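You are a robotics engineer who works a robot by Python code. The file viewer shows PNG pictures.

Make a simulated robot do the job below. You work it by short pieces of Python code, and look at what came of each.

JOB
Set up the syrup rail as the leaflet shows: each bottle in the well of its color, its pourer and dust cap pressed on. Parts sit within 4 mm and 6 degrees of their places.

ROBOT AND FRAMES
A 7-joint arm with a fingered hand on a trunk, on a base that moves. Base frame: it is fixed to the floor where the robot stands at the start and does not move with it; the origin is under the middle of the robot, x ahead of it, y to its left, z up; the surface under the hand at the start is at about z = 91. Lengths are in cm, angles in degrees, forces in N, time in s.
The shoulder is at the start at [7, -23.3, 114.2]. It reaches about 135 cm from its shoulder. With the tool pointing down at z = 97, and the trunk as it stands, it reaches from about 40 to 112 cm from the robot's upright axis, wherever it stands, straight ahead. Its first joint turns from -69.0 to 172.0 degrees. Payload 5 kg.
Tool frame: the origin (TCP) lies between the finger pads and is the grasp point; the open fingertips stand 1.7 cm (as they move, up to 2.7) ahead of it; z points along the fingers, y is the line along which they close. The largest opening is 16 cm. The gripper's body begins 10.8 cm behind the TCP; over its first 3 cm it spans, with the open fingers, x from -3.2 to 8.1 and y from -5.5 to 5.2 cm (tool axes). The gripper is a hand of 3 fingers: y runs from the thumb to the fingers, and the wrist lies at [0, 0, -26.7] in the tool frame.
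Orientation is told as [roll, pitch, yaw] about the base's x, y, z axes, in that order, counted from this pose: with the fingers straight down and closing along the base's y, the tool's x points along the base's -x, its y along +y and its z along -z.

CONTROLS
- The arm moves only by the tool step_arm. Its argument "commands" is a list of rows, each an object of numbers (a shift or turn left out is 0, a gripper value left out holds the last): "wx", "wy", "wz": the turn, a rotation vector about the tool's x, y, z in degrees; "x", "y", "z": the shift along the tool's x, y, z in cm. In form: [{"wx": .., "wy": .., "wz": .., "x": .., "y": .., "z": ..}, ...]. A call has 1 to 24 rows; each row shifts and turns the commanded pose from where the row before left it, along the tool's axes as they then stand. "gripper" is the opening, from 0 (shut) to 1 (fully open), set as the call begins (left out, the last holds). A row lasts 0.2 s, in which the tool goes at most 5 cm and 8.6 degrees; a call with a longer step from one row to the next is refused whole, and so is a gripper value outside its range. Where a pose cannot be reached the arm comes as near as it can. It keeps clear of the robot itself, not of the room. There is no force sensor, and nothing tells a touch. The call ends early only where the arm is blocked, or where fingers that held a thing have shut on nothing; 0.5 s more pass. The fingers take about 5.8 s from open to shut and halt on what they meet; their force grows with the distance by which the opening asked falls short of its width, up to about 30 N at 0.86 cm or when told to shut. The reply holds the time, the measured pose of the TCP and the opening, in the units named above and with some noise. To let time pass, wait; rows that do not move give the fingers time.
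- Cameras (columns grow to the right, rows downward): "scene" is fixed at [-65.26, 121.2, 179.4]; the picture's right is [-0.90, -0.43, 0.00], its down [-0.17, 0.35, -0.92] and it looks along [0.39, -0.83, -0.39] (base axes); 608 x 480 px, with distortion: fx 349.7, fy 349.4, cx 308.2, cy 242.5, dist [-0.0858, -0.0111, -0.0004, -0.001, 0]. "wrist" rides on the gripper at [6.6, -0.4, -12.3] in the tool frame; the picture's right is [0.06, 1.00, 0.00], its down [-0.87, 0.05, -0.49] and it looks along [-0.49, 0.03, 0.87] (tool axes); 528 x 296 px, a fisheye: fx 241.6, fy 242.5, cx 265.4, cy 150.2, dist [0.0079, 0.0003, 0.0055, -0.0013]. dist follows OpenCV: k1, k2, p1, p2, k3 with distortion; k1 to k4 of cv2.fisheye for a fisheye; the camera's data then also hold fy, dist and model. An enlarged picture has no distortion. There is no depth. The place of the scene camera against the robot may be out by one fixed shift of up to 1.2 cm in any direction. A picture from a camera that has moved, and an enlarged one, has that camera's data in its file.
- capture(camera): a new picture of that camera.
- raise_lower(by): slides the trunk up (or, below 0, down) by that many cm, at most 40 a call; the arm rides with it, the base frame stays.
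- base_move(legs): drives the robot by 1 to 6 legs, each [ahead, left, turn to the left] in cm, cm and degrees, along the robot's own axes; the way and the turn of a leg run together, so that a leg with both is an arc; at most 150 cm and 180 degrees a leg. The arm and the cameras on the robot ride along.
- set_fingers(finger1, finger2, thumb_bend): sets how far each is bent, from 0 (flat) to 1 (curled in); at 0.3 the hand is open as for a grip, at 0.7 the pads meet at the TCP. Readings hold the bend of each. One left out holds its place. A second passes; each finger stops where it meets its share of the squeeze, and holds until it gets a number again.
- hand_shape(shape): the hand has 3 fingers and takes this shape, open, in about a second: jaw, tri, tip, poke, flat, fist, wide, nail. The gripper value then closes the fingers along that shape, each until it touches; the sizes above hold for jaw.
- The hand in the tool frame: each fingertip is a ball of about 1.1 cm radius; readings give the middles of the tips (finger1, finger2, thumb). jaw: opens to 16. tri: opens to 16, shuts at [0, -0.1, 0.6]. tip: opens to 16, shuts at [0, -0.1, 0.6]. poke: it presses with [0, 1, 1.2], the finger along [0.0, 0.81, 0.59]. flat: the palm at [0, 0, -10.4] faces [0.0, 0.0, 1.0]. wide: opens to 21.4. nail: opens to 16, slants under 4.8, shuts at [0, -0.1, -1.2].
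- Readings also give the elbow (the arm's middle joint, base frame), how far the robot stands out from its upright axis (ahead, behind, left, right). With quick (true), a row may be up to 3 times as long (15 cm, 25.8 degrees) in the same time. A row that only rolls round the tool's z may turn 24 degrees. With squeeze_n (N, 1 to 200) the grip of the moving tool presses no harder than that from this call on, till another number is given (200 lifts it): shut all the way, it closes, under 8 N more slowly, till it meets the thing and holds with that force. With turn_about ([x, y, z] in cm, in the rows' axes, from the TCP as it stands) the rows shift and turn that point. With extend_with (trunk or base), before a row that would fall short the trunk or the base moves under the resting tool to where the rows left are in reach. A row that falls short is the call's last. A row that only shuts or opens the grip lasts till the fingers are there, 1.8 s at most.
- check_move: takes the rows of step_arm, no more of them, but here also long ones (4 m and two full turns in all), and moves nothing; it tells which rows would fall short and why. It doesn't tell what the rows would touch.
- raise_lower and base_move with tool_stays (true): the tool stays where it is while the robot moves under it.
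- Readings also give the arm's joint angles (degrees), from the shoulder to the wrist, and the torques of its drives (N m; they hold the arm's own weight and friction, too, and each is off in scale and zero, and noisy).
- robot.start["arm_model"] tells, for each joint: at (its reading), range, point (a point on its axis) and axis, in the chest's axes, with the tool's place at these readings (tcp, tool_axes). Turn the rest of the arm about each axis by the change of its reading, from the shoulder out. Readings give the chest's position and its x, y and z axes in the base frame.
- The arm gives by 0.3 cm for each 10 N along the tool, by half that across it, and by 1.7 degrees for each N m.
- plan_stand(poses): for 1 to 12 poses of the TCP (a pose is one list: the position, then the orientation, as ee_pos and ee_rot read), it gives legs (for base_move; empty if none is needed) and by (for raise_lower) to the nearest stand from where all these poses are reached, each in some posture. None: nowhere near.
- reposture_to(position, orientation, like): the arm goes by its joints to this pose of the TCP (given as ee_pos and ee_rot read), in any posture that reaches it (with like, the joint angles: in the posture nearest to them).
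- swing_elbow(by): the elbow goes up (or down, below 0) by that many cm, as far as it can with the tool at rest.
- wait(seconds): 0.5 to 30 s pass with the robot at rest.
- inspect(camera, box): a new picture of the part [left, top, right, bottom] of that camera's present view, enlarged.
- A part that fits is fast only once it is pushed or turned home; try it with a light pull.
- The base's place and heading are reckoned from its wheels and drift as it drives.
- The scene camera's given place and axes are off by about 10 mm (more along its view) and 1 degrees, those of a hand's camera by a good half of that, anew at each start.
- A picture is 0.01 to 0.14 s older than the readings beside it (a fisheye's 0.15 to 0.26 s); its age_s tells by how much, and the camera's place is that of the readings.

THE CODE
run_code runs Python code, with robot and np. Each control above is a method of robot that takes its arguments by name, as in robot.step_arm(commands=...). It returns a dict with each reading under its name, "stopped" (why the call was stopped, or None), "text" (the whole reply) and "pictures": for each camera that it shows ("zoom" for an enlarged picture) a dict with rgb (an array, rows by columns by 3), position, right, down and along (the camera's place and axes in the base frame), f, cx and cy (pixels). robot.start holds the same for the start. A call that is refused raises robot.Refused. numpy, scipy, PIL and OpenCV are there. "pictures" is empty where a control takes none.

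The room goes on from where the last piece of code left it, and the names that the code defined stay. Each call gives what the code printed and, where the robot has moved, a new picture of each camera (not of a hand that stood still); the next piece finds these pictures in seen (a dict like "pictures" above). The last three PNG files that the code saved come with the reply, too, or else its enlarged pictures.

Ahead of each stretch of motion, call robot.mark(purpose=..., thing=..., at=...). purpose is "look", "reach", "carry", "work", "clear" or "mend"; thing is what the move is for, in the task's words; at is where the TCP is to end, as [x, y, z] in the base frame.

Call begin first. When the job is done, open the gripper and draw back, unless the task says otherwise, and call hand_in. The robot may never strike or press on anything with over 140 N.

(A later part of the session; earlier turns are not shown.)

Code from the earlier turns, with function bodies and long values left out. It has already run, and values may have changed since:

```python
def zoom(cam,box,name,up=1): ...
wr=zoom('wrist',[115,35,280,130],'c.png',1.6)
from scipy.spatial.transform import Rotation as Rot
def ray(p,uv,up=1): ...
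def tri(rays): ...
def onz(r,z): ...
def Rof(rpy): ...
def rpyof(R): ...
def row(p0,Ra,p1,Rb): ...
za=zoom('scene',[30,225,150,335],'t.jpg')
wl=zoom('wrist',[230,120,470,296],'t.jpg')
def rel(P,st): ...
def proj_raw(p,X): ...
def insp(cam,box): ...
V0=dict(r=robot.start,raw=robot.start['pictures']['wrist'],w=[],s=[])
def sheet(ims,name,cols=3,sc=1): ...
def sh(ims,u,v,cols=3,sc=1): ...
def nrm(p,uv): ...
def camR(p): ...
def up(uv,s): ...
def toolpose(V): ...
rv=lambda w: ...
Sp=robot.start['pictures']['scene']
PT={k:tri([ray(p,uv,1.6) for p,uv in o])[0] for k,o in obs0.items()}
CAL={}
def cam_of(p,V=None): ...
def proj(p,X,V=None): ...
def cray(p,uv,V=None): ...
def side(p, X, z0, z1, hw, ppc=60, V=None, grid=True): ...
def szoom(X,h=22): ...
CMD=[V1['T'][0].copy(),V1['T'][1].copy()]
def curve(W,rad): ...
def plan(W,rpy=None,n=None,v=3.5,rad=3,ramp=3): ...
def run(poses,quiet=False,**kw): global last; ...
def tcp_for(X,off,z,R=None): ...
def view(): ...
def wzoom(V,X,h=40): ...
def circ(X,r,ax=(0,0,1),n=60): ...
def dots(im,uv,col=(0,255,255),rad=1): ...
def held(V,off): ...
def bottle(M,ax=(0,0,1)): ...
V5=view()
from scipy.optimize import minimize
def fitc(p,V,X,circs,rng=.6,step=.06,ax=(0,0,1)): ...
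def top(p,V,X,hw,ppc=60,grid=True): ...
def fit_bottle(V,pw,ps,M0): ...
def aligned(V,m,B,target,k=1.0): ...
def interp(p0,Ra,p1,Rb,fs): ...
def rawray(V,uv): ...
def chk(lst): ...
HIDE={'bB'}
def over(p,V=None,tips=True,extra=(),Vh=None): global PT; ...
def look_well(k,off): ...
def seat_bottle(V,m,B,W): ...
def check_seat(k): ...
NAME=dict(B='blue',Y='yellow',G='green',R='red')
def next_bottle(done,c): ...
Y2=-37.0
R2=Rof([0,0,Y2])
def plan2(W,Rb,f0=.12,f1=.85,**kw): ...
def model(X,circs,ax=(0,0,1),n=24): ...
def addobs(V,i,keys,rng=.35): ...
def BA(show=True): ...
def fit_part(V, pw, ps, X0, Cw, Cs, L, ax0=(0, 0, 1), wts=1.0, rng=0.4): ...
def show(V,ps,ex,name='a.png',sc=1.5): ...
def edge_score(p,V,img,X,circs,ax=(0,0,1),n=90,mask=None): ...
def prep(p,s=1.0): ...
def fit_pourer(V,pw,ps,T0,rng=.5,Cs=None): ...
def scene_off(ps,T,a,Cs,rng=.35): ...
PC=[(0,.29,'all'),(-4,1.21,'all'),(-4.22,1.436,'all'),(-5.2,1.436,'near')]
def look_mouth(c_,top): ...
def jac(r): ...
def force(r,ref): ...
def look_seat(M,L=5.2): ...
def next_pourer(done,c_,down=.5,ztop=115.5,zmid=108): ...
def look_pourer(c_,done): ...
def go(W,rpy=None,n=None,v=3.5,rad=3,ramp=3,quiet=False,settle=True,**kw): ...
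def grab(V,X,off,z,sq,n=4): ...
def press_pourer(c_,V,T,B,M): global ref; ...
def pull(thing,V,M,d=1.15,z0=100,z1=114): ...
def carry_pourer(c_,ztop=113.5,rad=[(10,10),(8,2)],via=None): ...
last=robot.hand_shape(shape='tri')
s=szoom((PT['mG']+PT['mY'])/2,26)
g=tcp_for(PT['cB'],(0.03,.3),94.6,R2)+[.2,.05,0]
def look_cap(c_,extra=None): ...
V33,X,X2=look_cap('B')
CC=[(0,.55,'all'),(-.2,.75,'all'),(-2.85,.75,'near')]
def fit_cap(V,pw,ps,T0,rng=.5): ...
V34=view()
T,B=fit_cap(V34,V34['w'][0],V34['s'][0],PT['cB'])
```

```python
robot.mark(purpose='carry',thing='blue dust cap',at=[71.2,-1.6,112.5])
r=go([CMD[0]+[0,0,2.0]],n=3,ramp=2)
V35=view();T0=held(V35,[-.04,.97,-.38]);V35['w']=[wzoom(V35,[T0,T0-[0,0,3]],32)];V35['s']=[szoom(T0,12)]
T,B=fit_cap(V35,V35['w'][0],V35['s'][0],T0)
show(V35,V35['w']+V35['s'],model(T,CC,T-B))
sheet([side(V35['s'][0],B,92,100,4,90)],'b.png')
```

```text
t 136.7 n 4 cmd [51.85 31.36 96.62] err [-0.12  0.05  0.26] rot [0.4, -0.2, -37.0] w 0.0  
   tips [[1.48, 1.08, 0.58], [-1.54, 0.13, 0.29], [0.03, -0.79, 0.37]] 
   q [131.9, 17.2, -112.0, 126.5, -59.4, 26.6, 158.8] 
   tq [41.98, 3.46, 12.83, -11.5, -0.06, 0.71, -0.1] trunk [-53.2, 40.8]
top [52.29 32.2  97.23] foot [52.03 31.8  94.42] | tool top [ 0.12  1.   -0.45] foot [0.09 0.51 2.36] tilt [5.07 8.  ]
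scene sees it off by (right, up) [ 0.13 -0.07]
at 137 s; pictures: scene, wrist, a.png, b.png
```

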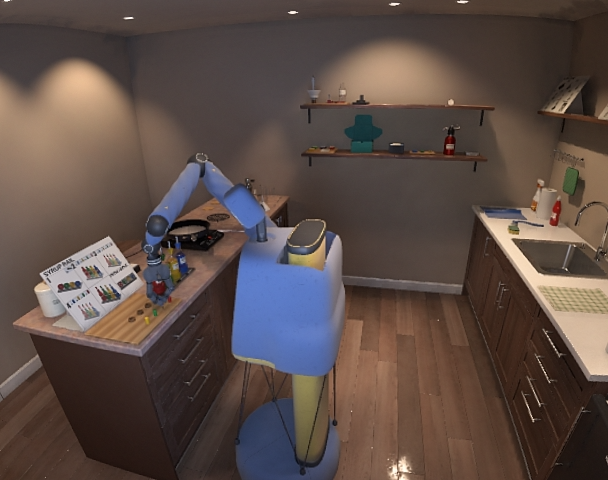

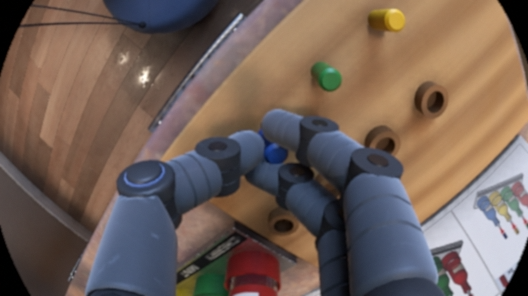

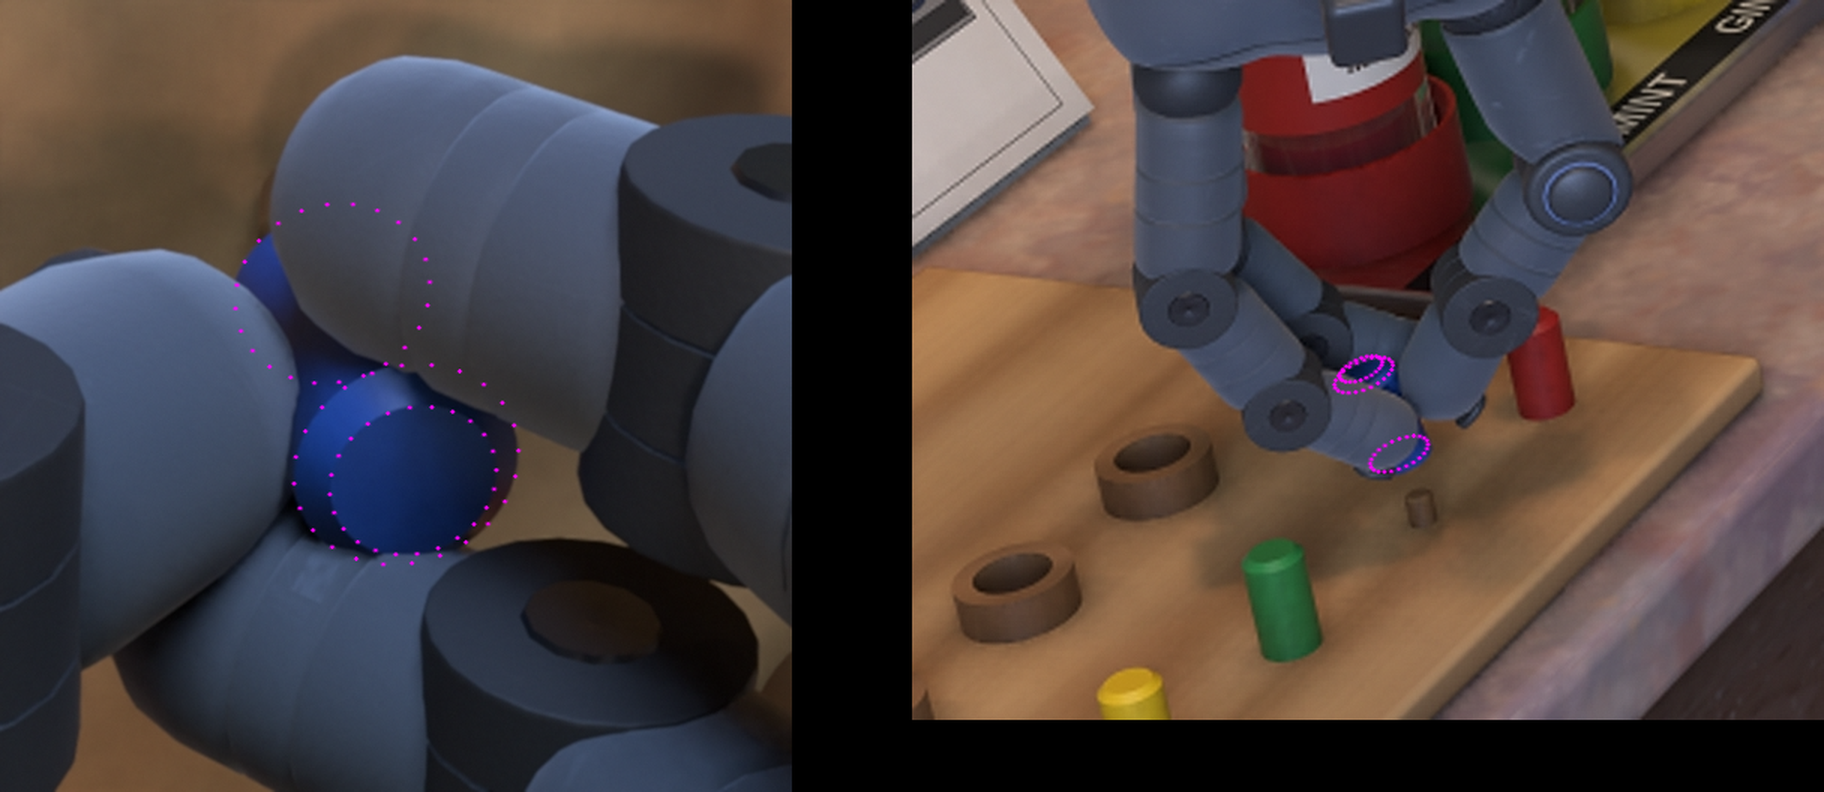

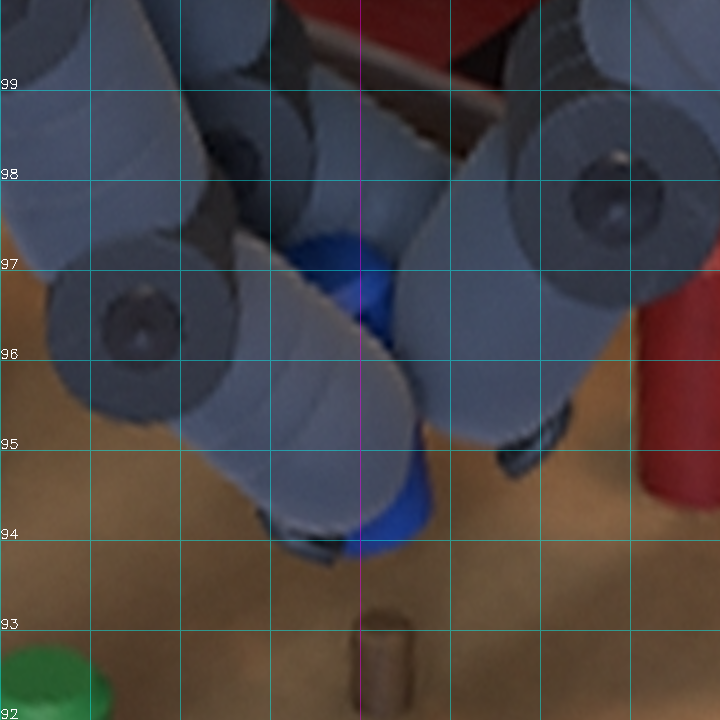

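```python
print(last['bend'])
for c_ in 'BYGR': PT['s'+c_]=np.r_[PT['m'+c_][:2],112.34];HIDE.add('m'+c_)
PT['sR'][:2]+=[-.1,.12]
def cap_target(V,T,B,foot):
    t,R=toolpose(V);a=(T-B)/np.linalg.norm(T-B);w=np.cross(a,[0,0,1]);w*=np.arcsin(np.linalg.norm(w))/np.linalg.norm(w);Q=Rot.from_rotvec(w).as_matrix()
    return np.array(foot)+Q@(t-B),Q@CMD[1]
def carry_cap(c_,V,T,B,ztop=118,rad=[(10,9),(8,1)],v=3.8):
    HIDE.add('c'+c_);t,R=toolpose(V);top=R.T@(T-t)
    g,Q=cap_target(V,T,B,PT['s'+c_]+[0,0,2.0]+R2[:,1]*.5);g+=[.2,0,-.15]
    robot.mark(purpose='carry',thing=NAME[c_]+' dust cap',at=(g-R2[:,1]*.5-[0,0,4.3]).tolist())
    go([[*CMD[0][:2],ztop],[*g[:2],ztop],g],Q,v=v,rad=rad)
    return look_spout(c_,top)
def look_spout(c_,top,S0=None):
    S0=PT['s'+c_] if S0 is None else S0
    V=view();T0=held(V,top);V['w']=[wzoom(V,[T0,S0-[0,0,5.5]],22)];V['s']=[szoom(S0+[0,0,1],12)]
    T,B=fit_cap(V,V['w'][0],V['s'][0],T0)
    S=fitc(V['w'][0],V,S0,PC,.45,.025)
    print('spout',S,S-PT['s'+c_],'scene off',scene_off(V['s'][0],S,(0,0,1),PC),'to go',S-B)
    show(V,V['w']+V['s'],model(T,CC,T-B)+model(S,PC));sheet([side(V['s'][0],S,107,118.5,3,75)],'b.png')
    return V,T,B,S
V36,T,B,S=carry_cap('B',V35,T,B)
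```

```text
[0.7, 0.74, 0.72]
t 141.6 n 19 cmd [ 71.46  -1.69 116.42] err [-0.2  0.1  0.2] rot [9.5, 0.4, -36.9] w 0.0  
   tips [[1.54, 0.69, 0.56], [-1.53, -0.12, 0.51], [-0.02, -0.52, 0.4]] 
   q [153.9, 48.5, -129.8, 112.6, -77.3, 37.7, 106.9] 
   tq [32.3, -22.98, 14.99, -14.27, 0.46, 0.51, 0.1] trunk [-53.2, 40.8]
top [ 71.82  -0.69 117.14] foot [ 72.31  -0.49 114.34] | tool top [ 0.08  1.16 -0.39] foot [-0.21  1.14  2.45] tilt [-9.82 -3.93]
scene sees it off by (right, up) [ 0.08 -0.07]
spout [ 71.44  -1.48 112.34] [ 0.03 -0.19  0.  ] scene off [0.08 0.  ] to go [-0.87 -0.99 -2.  ]
at 142 s; pictures: scene, wrist, a.png, b.png
```

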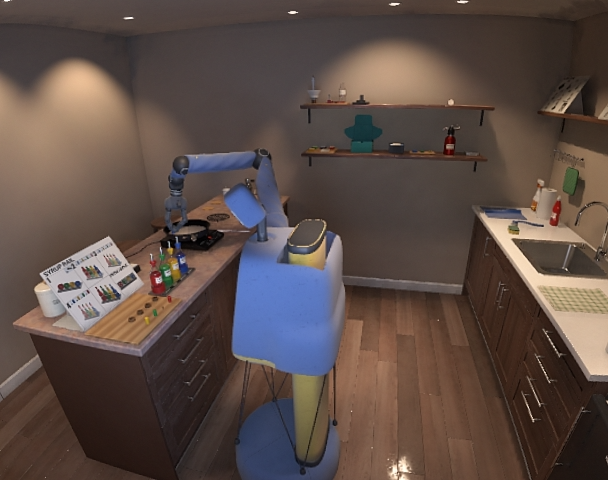

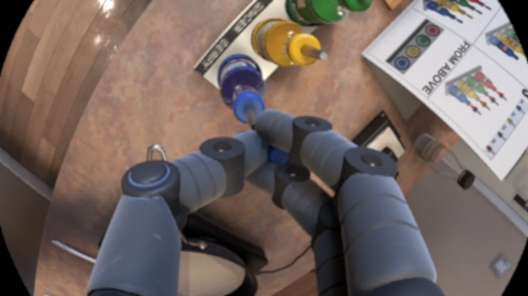

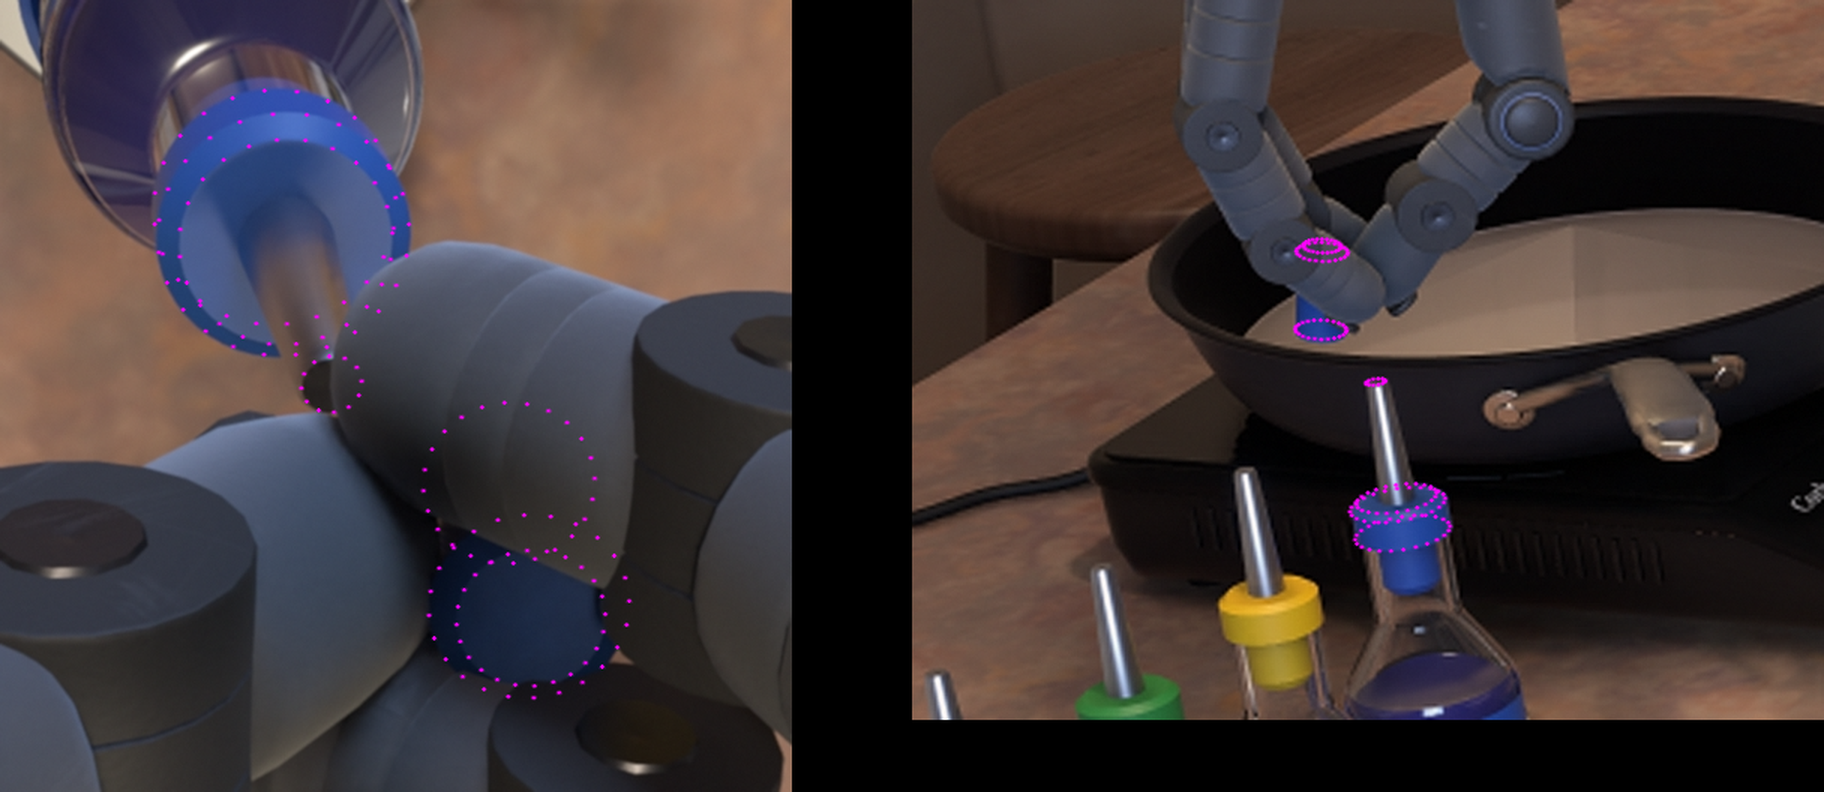

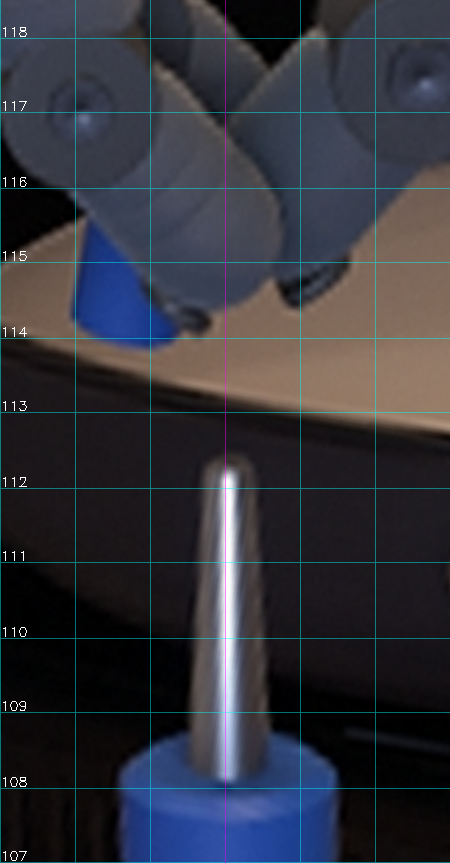

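```python
print(last['bend'])
def avg(cam,box,n=4):
    ps=[insp(cam,box) for i in range(n)];p=dict(ps[0]);p['rgb']=np.mean([q['rgb'] for q in ps],0).round().astype(np.uint8);return p
def bright(p,g=.5):
    q=dict(p);q['rgb']=(255*(p['rgb']/255.)**g).astype(np.uint8);return q
def sbox(X,h):
    u,v=proj(Sp,X)[0];return [u-h*1.25,v-h,u+h*1.25,v+h]
CAPBOX=[245,120,305,180]
c36=avg('wrist',CAPBOX);s36=avg('scene',sbox(B,8))
sheet([bright(c36),bright(V35['w'][0])],'a.png',sc=1.6)
sheet([side(bright(s36,.7),S,111,119,3.5,110)],'b.png')
```

```text
[0.71, 0.74, 0.7]
at 142 s; pictures: a.png, b.png
```

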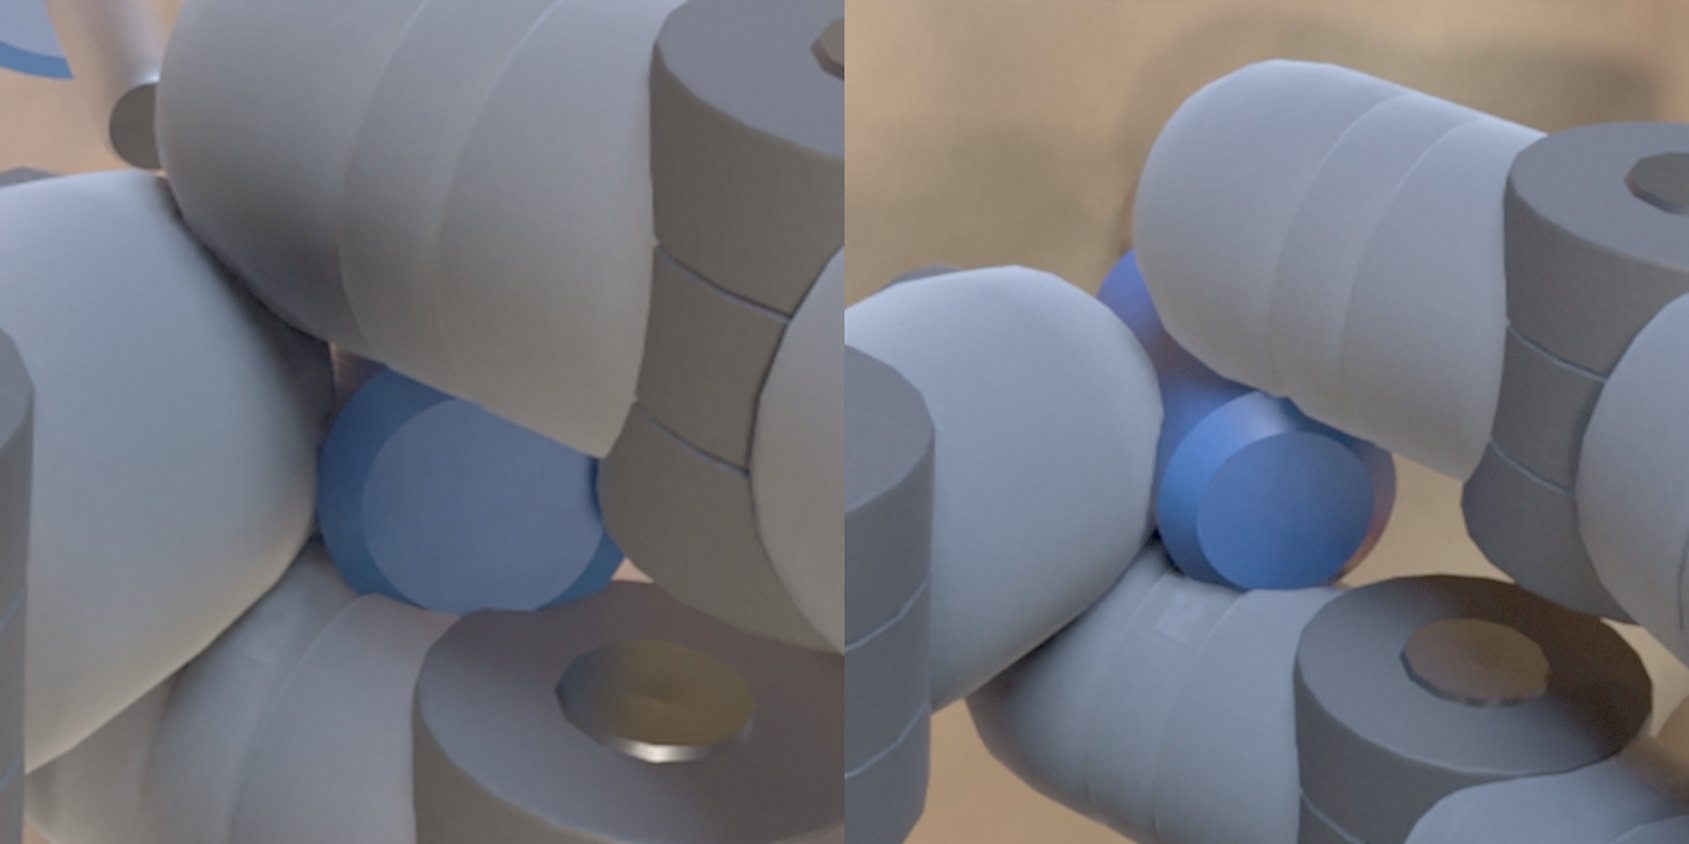

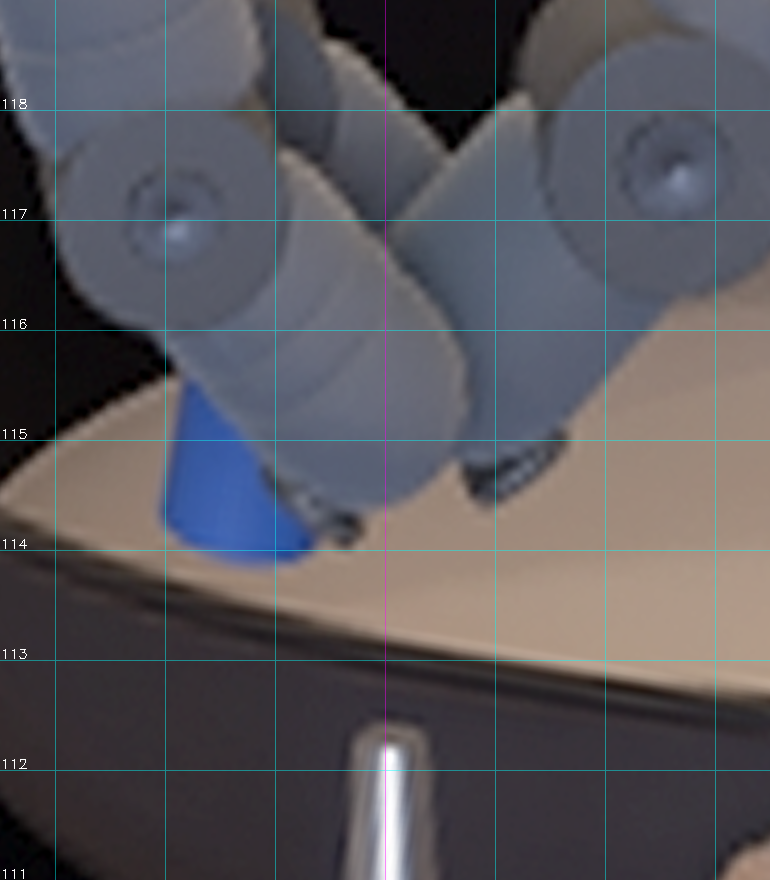

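```python
t,R=toolpose(V36);top=np.array([.06,1.16,-.35]);ft=np.array([-.1,1.14,2.5])
T=t+R@top;B=t+R@ft
a=(T-B)/np.linalg.norm(T-B);Q=rv([0,0,50])@Rot.from_rotvec(np.cross(a,[0,0,1])).as_matrix()
q=CMD[0]+(S+[0,0,.8]+Q@(t-B)-t);Rn=Q@CMD[1];print(q,rpyof(Rn))
r=go([q],Rn,n=9,ramp=2,squeeze_n=4)
print(last['bend'])
def joint_cap(V,pw,ps,T,B,soff):
    iw=prep(bright(pw,.6),1.3);isn=prep(bright(ps,.7),1.3);d=T-CAL['sp'];d[2]=0;d/=np.linalg.norm(d);e=np.array([d[1],-d[0],0]);o=e*soff[0]+[0,0,soff[1]]
    a0=(T-B)/(T-B)[2]*2.85
    un=lambda x:(T+x[:3],a0+[x[3],x[4],0])
    def f(x):
        t_,a=un(x);return -edge_score(pw,V,iw,t_,CC,a)-edge_score(ps,None,isn,t_+o,CC[2:],a)
    from scipy.optimize import differential_evolution as de
    s=de(f,[(-.3,.3)]*3+[(-.5,.5)]*2,popsize=16,maxiter=60,seed=0,polish=False,x0=np.zeros(5),tol=1e-4)
    T,a=un(s.x);a/=np.linalg.norm(a);B=T-2.85*a;t,R=toolpose(V)
    print('joint: tool top',R.T@(T-t),'foot',R.T@(B-t),'tilt',np.degrees(a[:2]),'score',round(s.fun,1),round(f(np.zeros(5)),1));return T,B
S36=S.copy()
V37,T,B,S=look_spout('B',top,S36)
c37=avg('wrist',CAPBOX);s37=avg('scene',sbox(B,8))
sheet([side(bright(s37,.7),S,110,117,3,110)],'b.png')
sheet([bright(c36),bright(c37)],'c.png',sc=1.3)
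```

```text
[ 71.96  -2.7  115.49] [ 0.37  3.58 12.72]
t 144.1 n 10 cmd [ 71.96  -2.7  115.49] err [-0.25  0.08  0.22] rot [0.5, 3.3, 12.7] w 0.0  
   tips [[1.51, 0.74, 0.63], [-1.49, -0.09, 0.51], [-0.06, -0.68, 0.33]] 
   q [153.2, 39.2, -137.1, 106.2, -81.5, 45.2, 49.6] 
   tq [35.87, -18.77, 14.07, -13.65, -0.39, 0.75, -0.01] trunk [-53.2, 40.8]
[0.71, 0.73, 0.7]
top [ 71.49  -1.45 115.95] foot [ 71.57  -1.28 113.11] | tool top [ 0.03  1.2  -0.3 ] foot [-0.24  1.32  2.53] tilt [-1.52 -3.35]
scene sees it off by (right, up) [-0.07 -0.05]
spout [ 71.46  -1.47 112.34] [ 0.05 -0.18  0.  ] scene off [0.1 0. ] to go [-0.1  -0.19 -0.77]
at 147 s; pictures: scene, wrist, a.png, b.png, c.png
```

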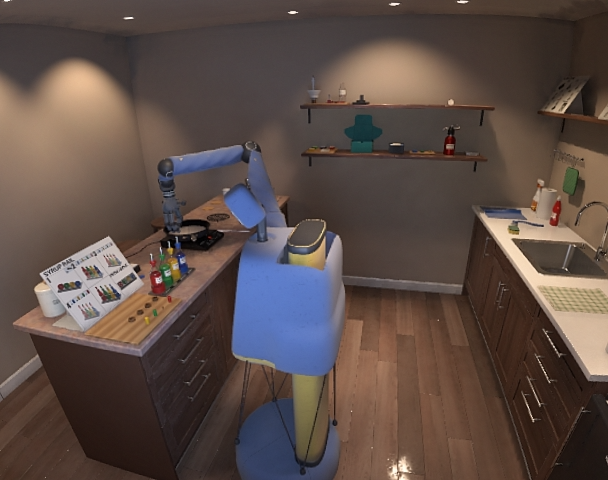

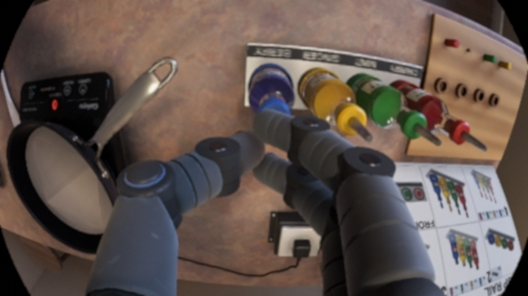

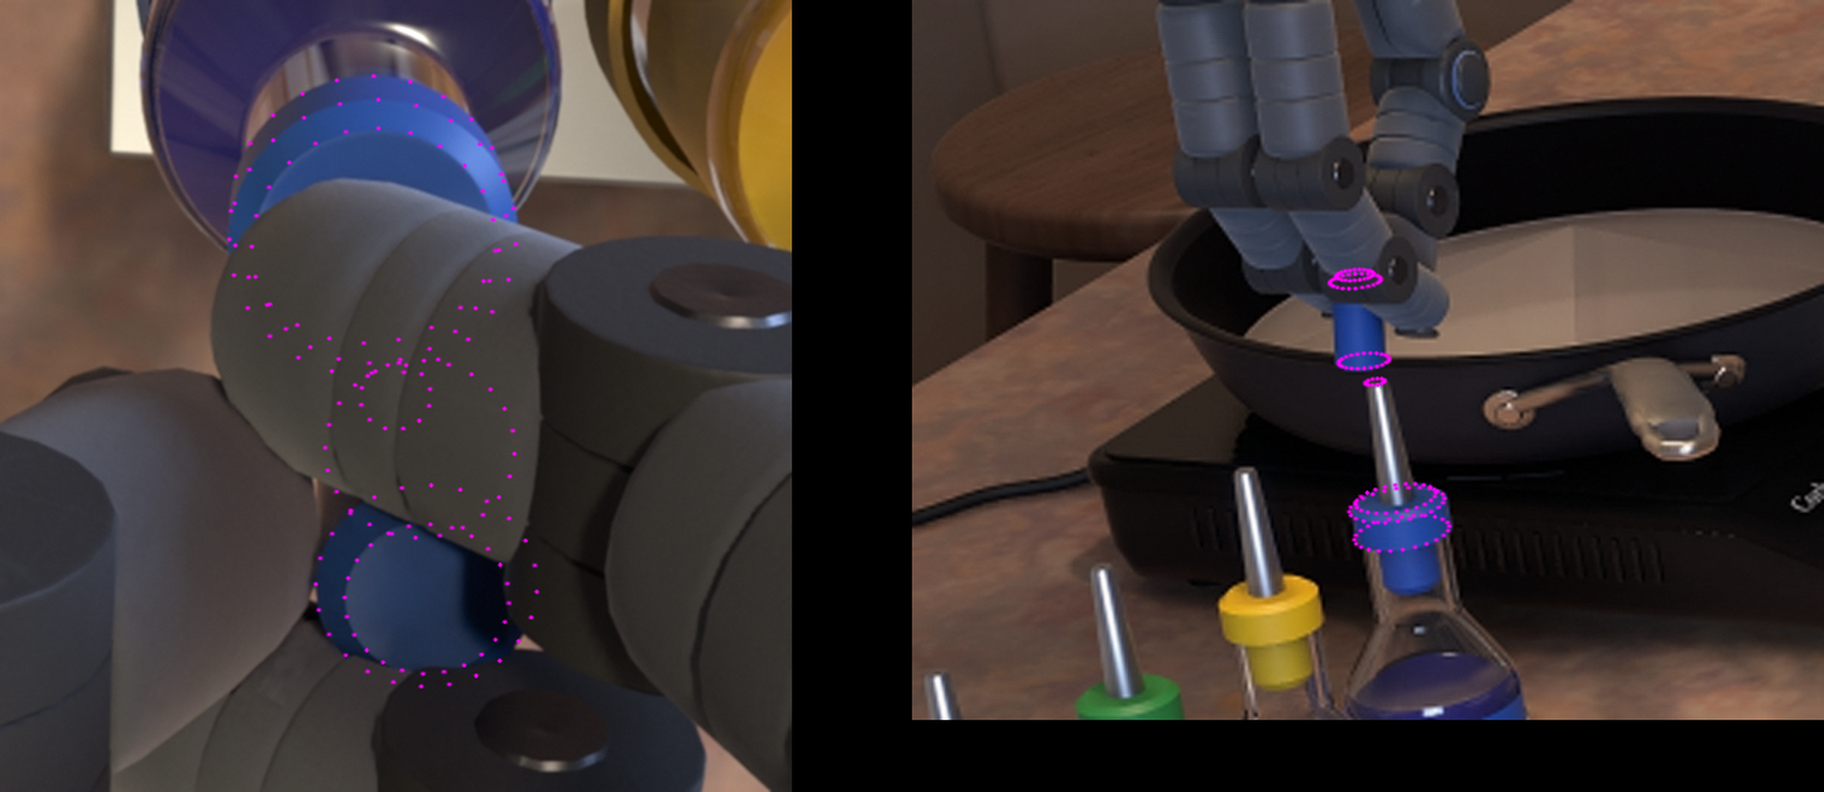

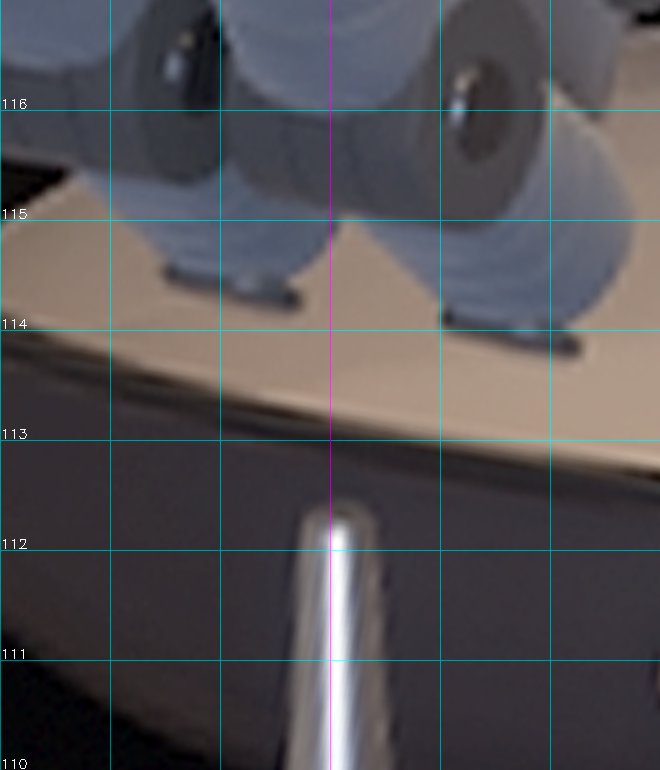

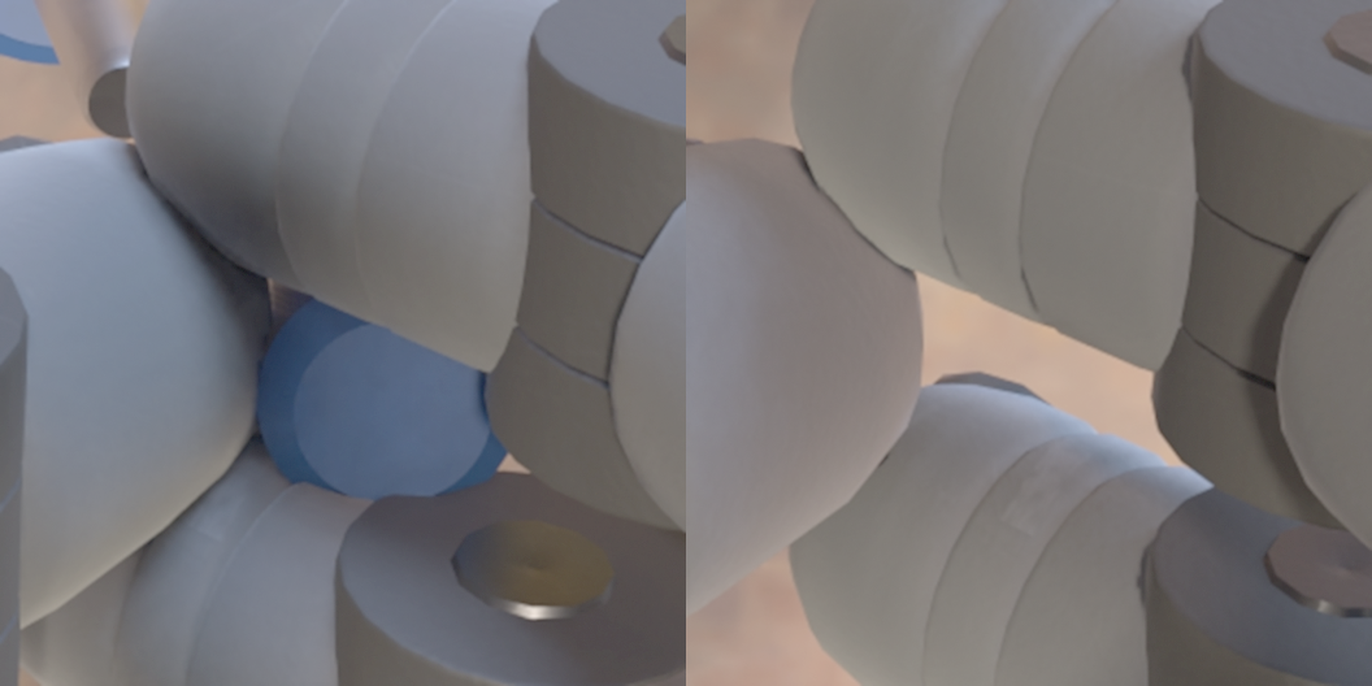

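```python
V38=view()
sheet([insp('scene',[130,225,250,320]),insp('scene',[150,250,210,298])],'a.png',sc=1.5)
sheet([insp('wrist',b) for b in ([130,0,290,140],[230,10,390,150],[190,150,340,296],[0,60,170,240],[380,0,500,170],[380,140,500,260])],'b.png',3,1.15)
sheet([insp('scene',[130,330,330,480]),insp('scene',[300,300,540,480])],'c.png',sc=1.5)
```

```text
at 147 s; pictures: a.png, b.png, c.png
```

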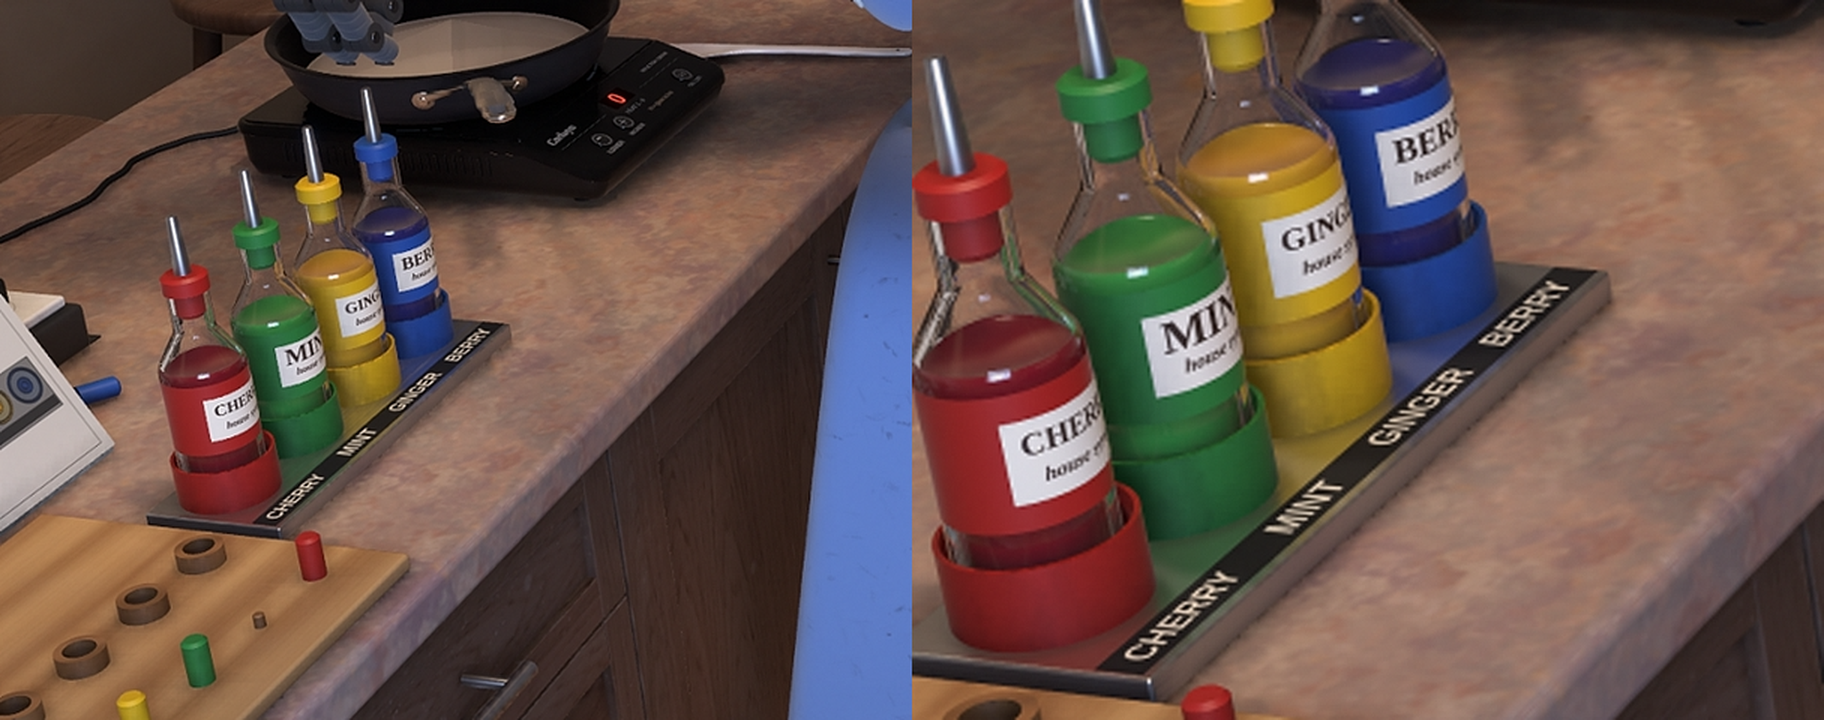

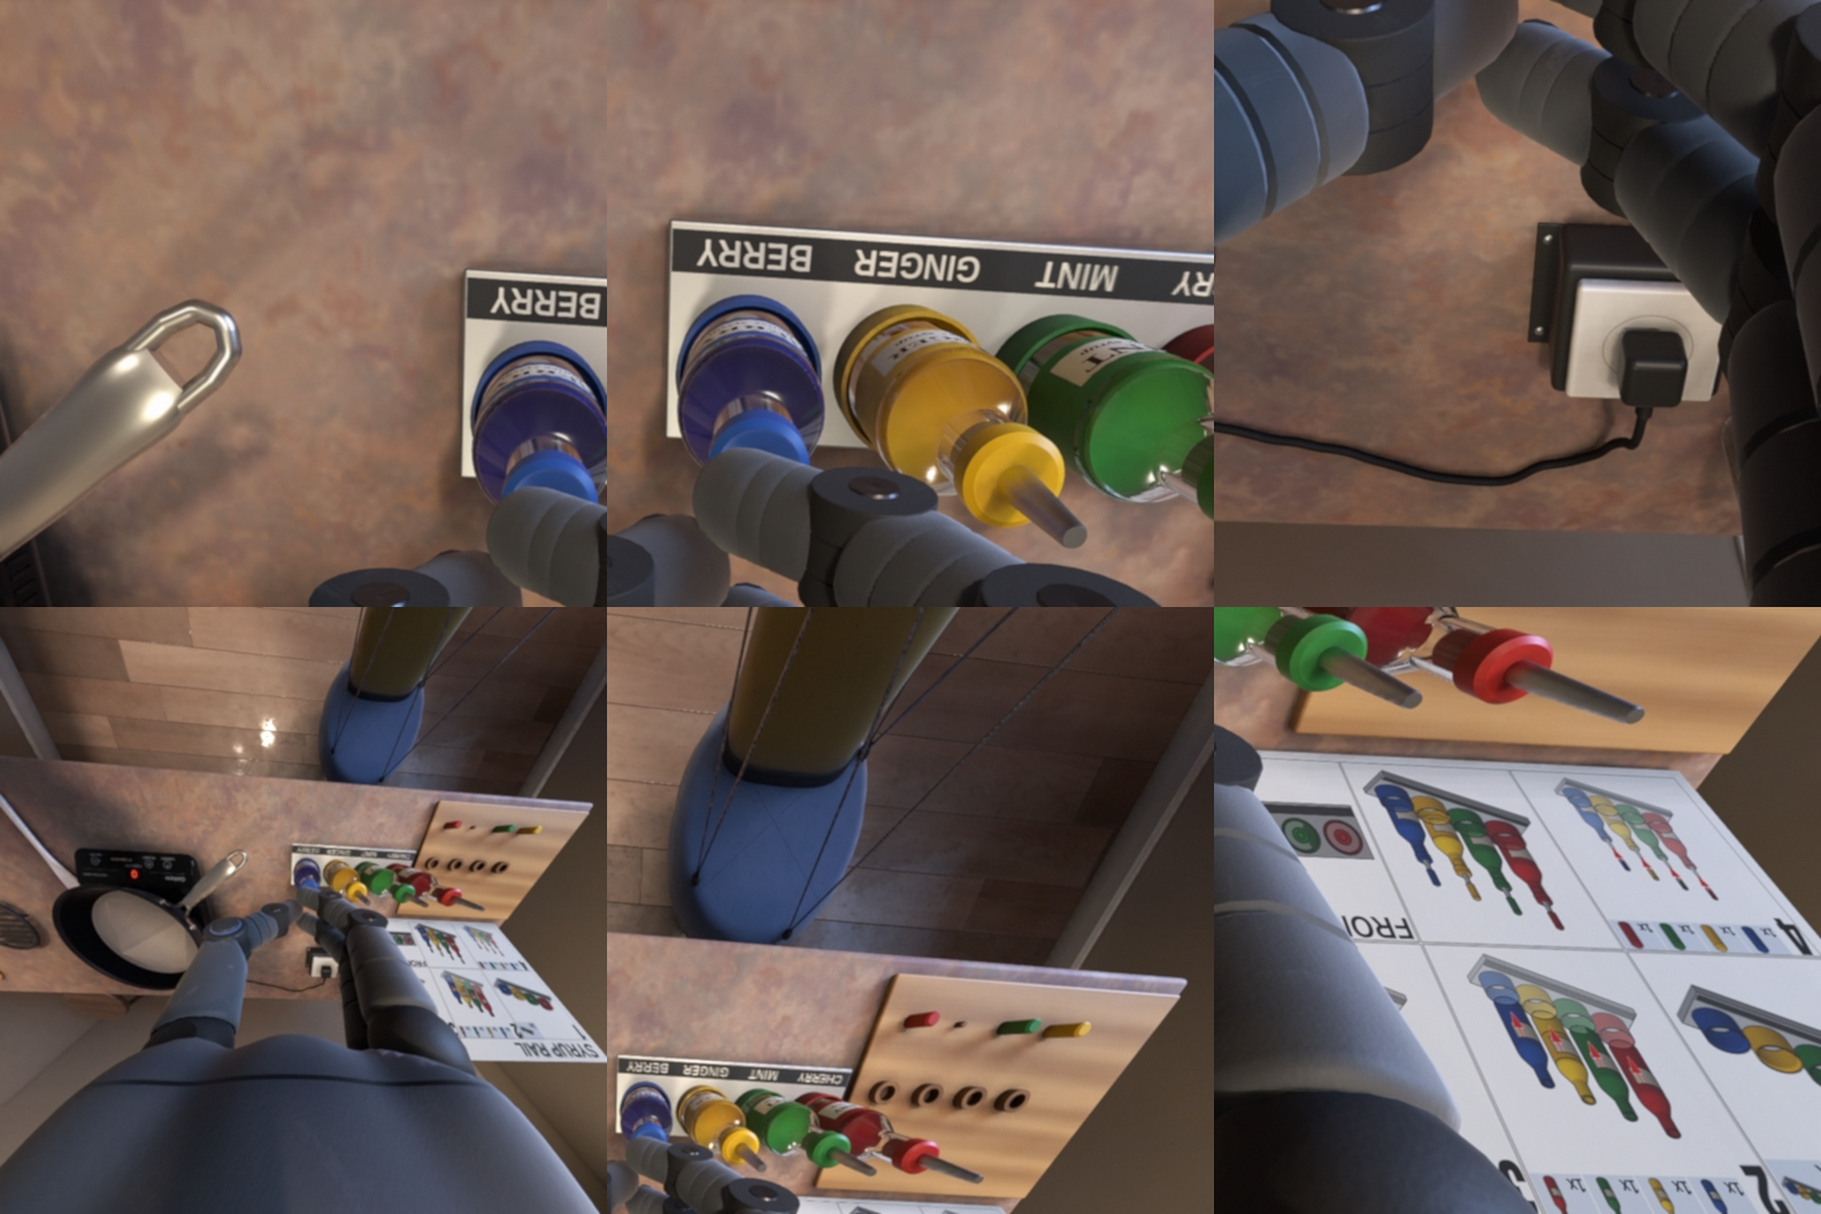

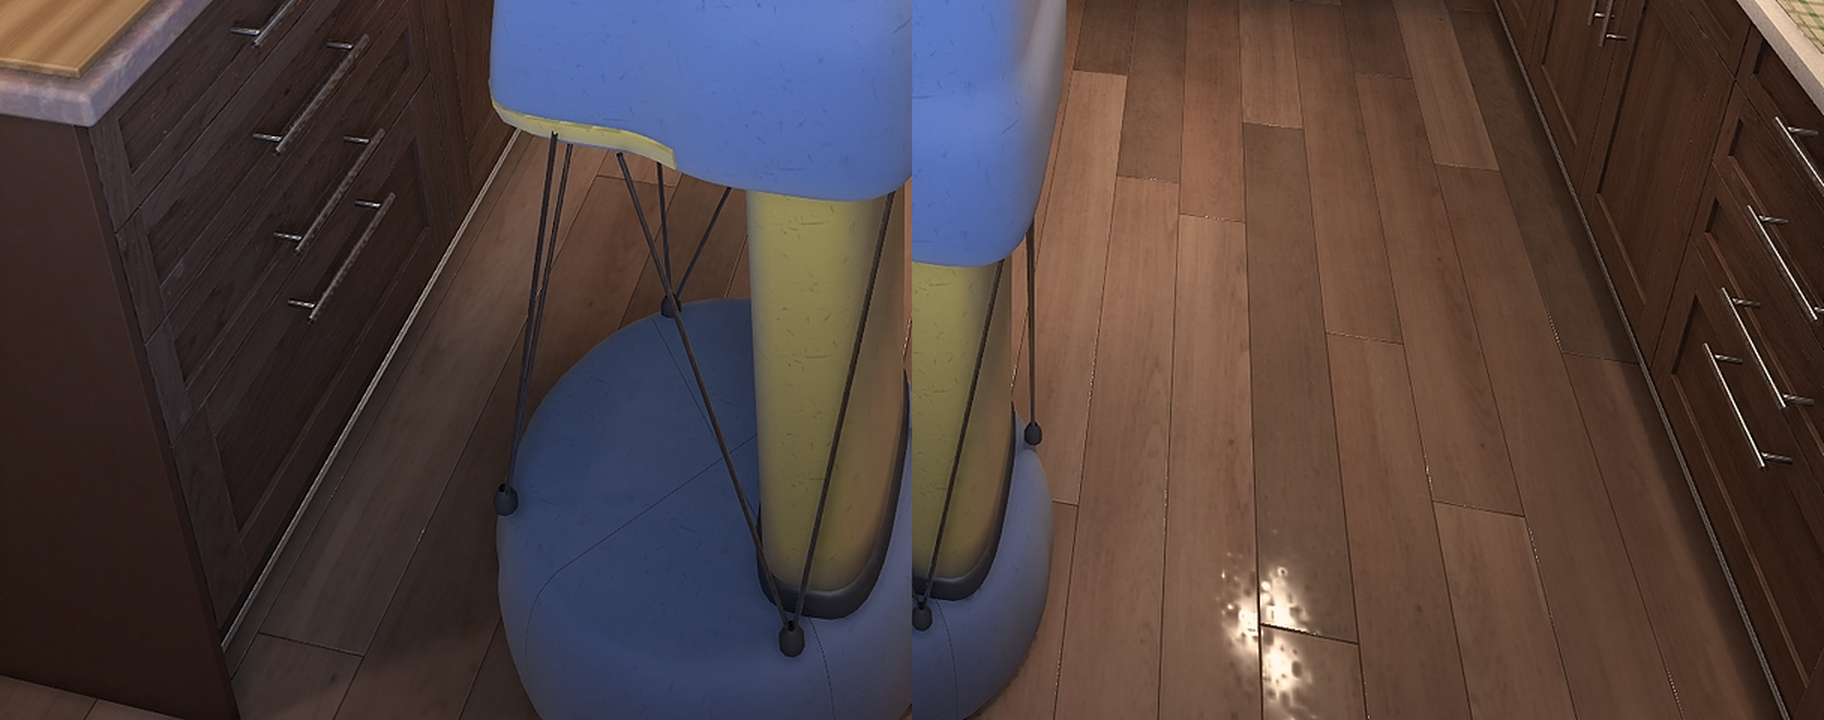

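```python
pa=insp('scene',[130,225,250,320]);ZT=91.0
X=onz(cray(pa,up((100,389),1.5)),ZT+.75);print(X)
pb=avg('scene',sbox(X,10),3);pc=insp('scene',sbox(X+[5,0,6],28))
sheet([pb,pc],'a.png',sc=1.5)
for a,b in (((408,49),(24,363)),((82,209),(473,323)),((559,247),(18,115))):
    print('leaflet',tri([cray(za,a),cray(wl,b,V0)]))
print('socket',[onz(rawray(V0,uv),91) for uv in ((192,192),(237,190))],[onz(rawray(V5,uv),91) for uv in ((262,217),(326,219))])
print('rail corners',[onz(cray(wr,up(uv,1.6),V0),92.2) for uv in ((775,303),(97,424),(807,535))])
print('pan handle',tri([rawray(V38,(174,62)),cray(pa,up((503,121),1.5))]))
```

```text
[87.2  12.97 91.75]
leaflet (array([ 94.54,  21.37, 117.39]), [np.float64(0.02688561867076475), np.float64(0.026885618670776205)])
leaflet (array([ 85.26,  62.17, 117.52]), [np.float64(0.026365269439227432), np.float64(0.026365269439222013)])
leaflet (array([79.94, 18.13, 91.42]), [np.float64(0.04275869773665969), np.float64(0.04275869773666054)])
socket [array([94.57,  6.5 , 91.  ]), array([92.93, 17.92, 91.  ])] [array([95.6 ,  6.07, 91.  ]), array([92.93, 18.37, 91.  ])]
rail corners [array([59.66, 22.6 , 92.2 ]), array([66.14, -6.3 , 92.2 ]), array([69.16, 24.6 , 92.2 ])]
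pan handle (array([ 69.26, -12.02, 106.07]), [np.float64(0.057695565687062106), np.float64(0.05769556568705499)])
at 147 s; pictures: a.png
```

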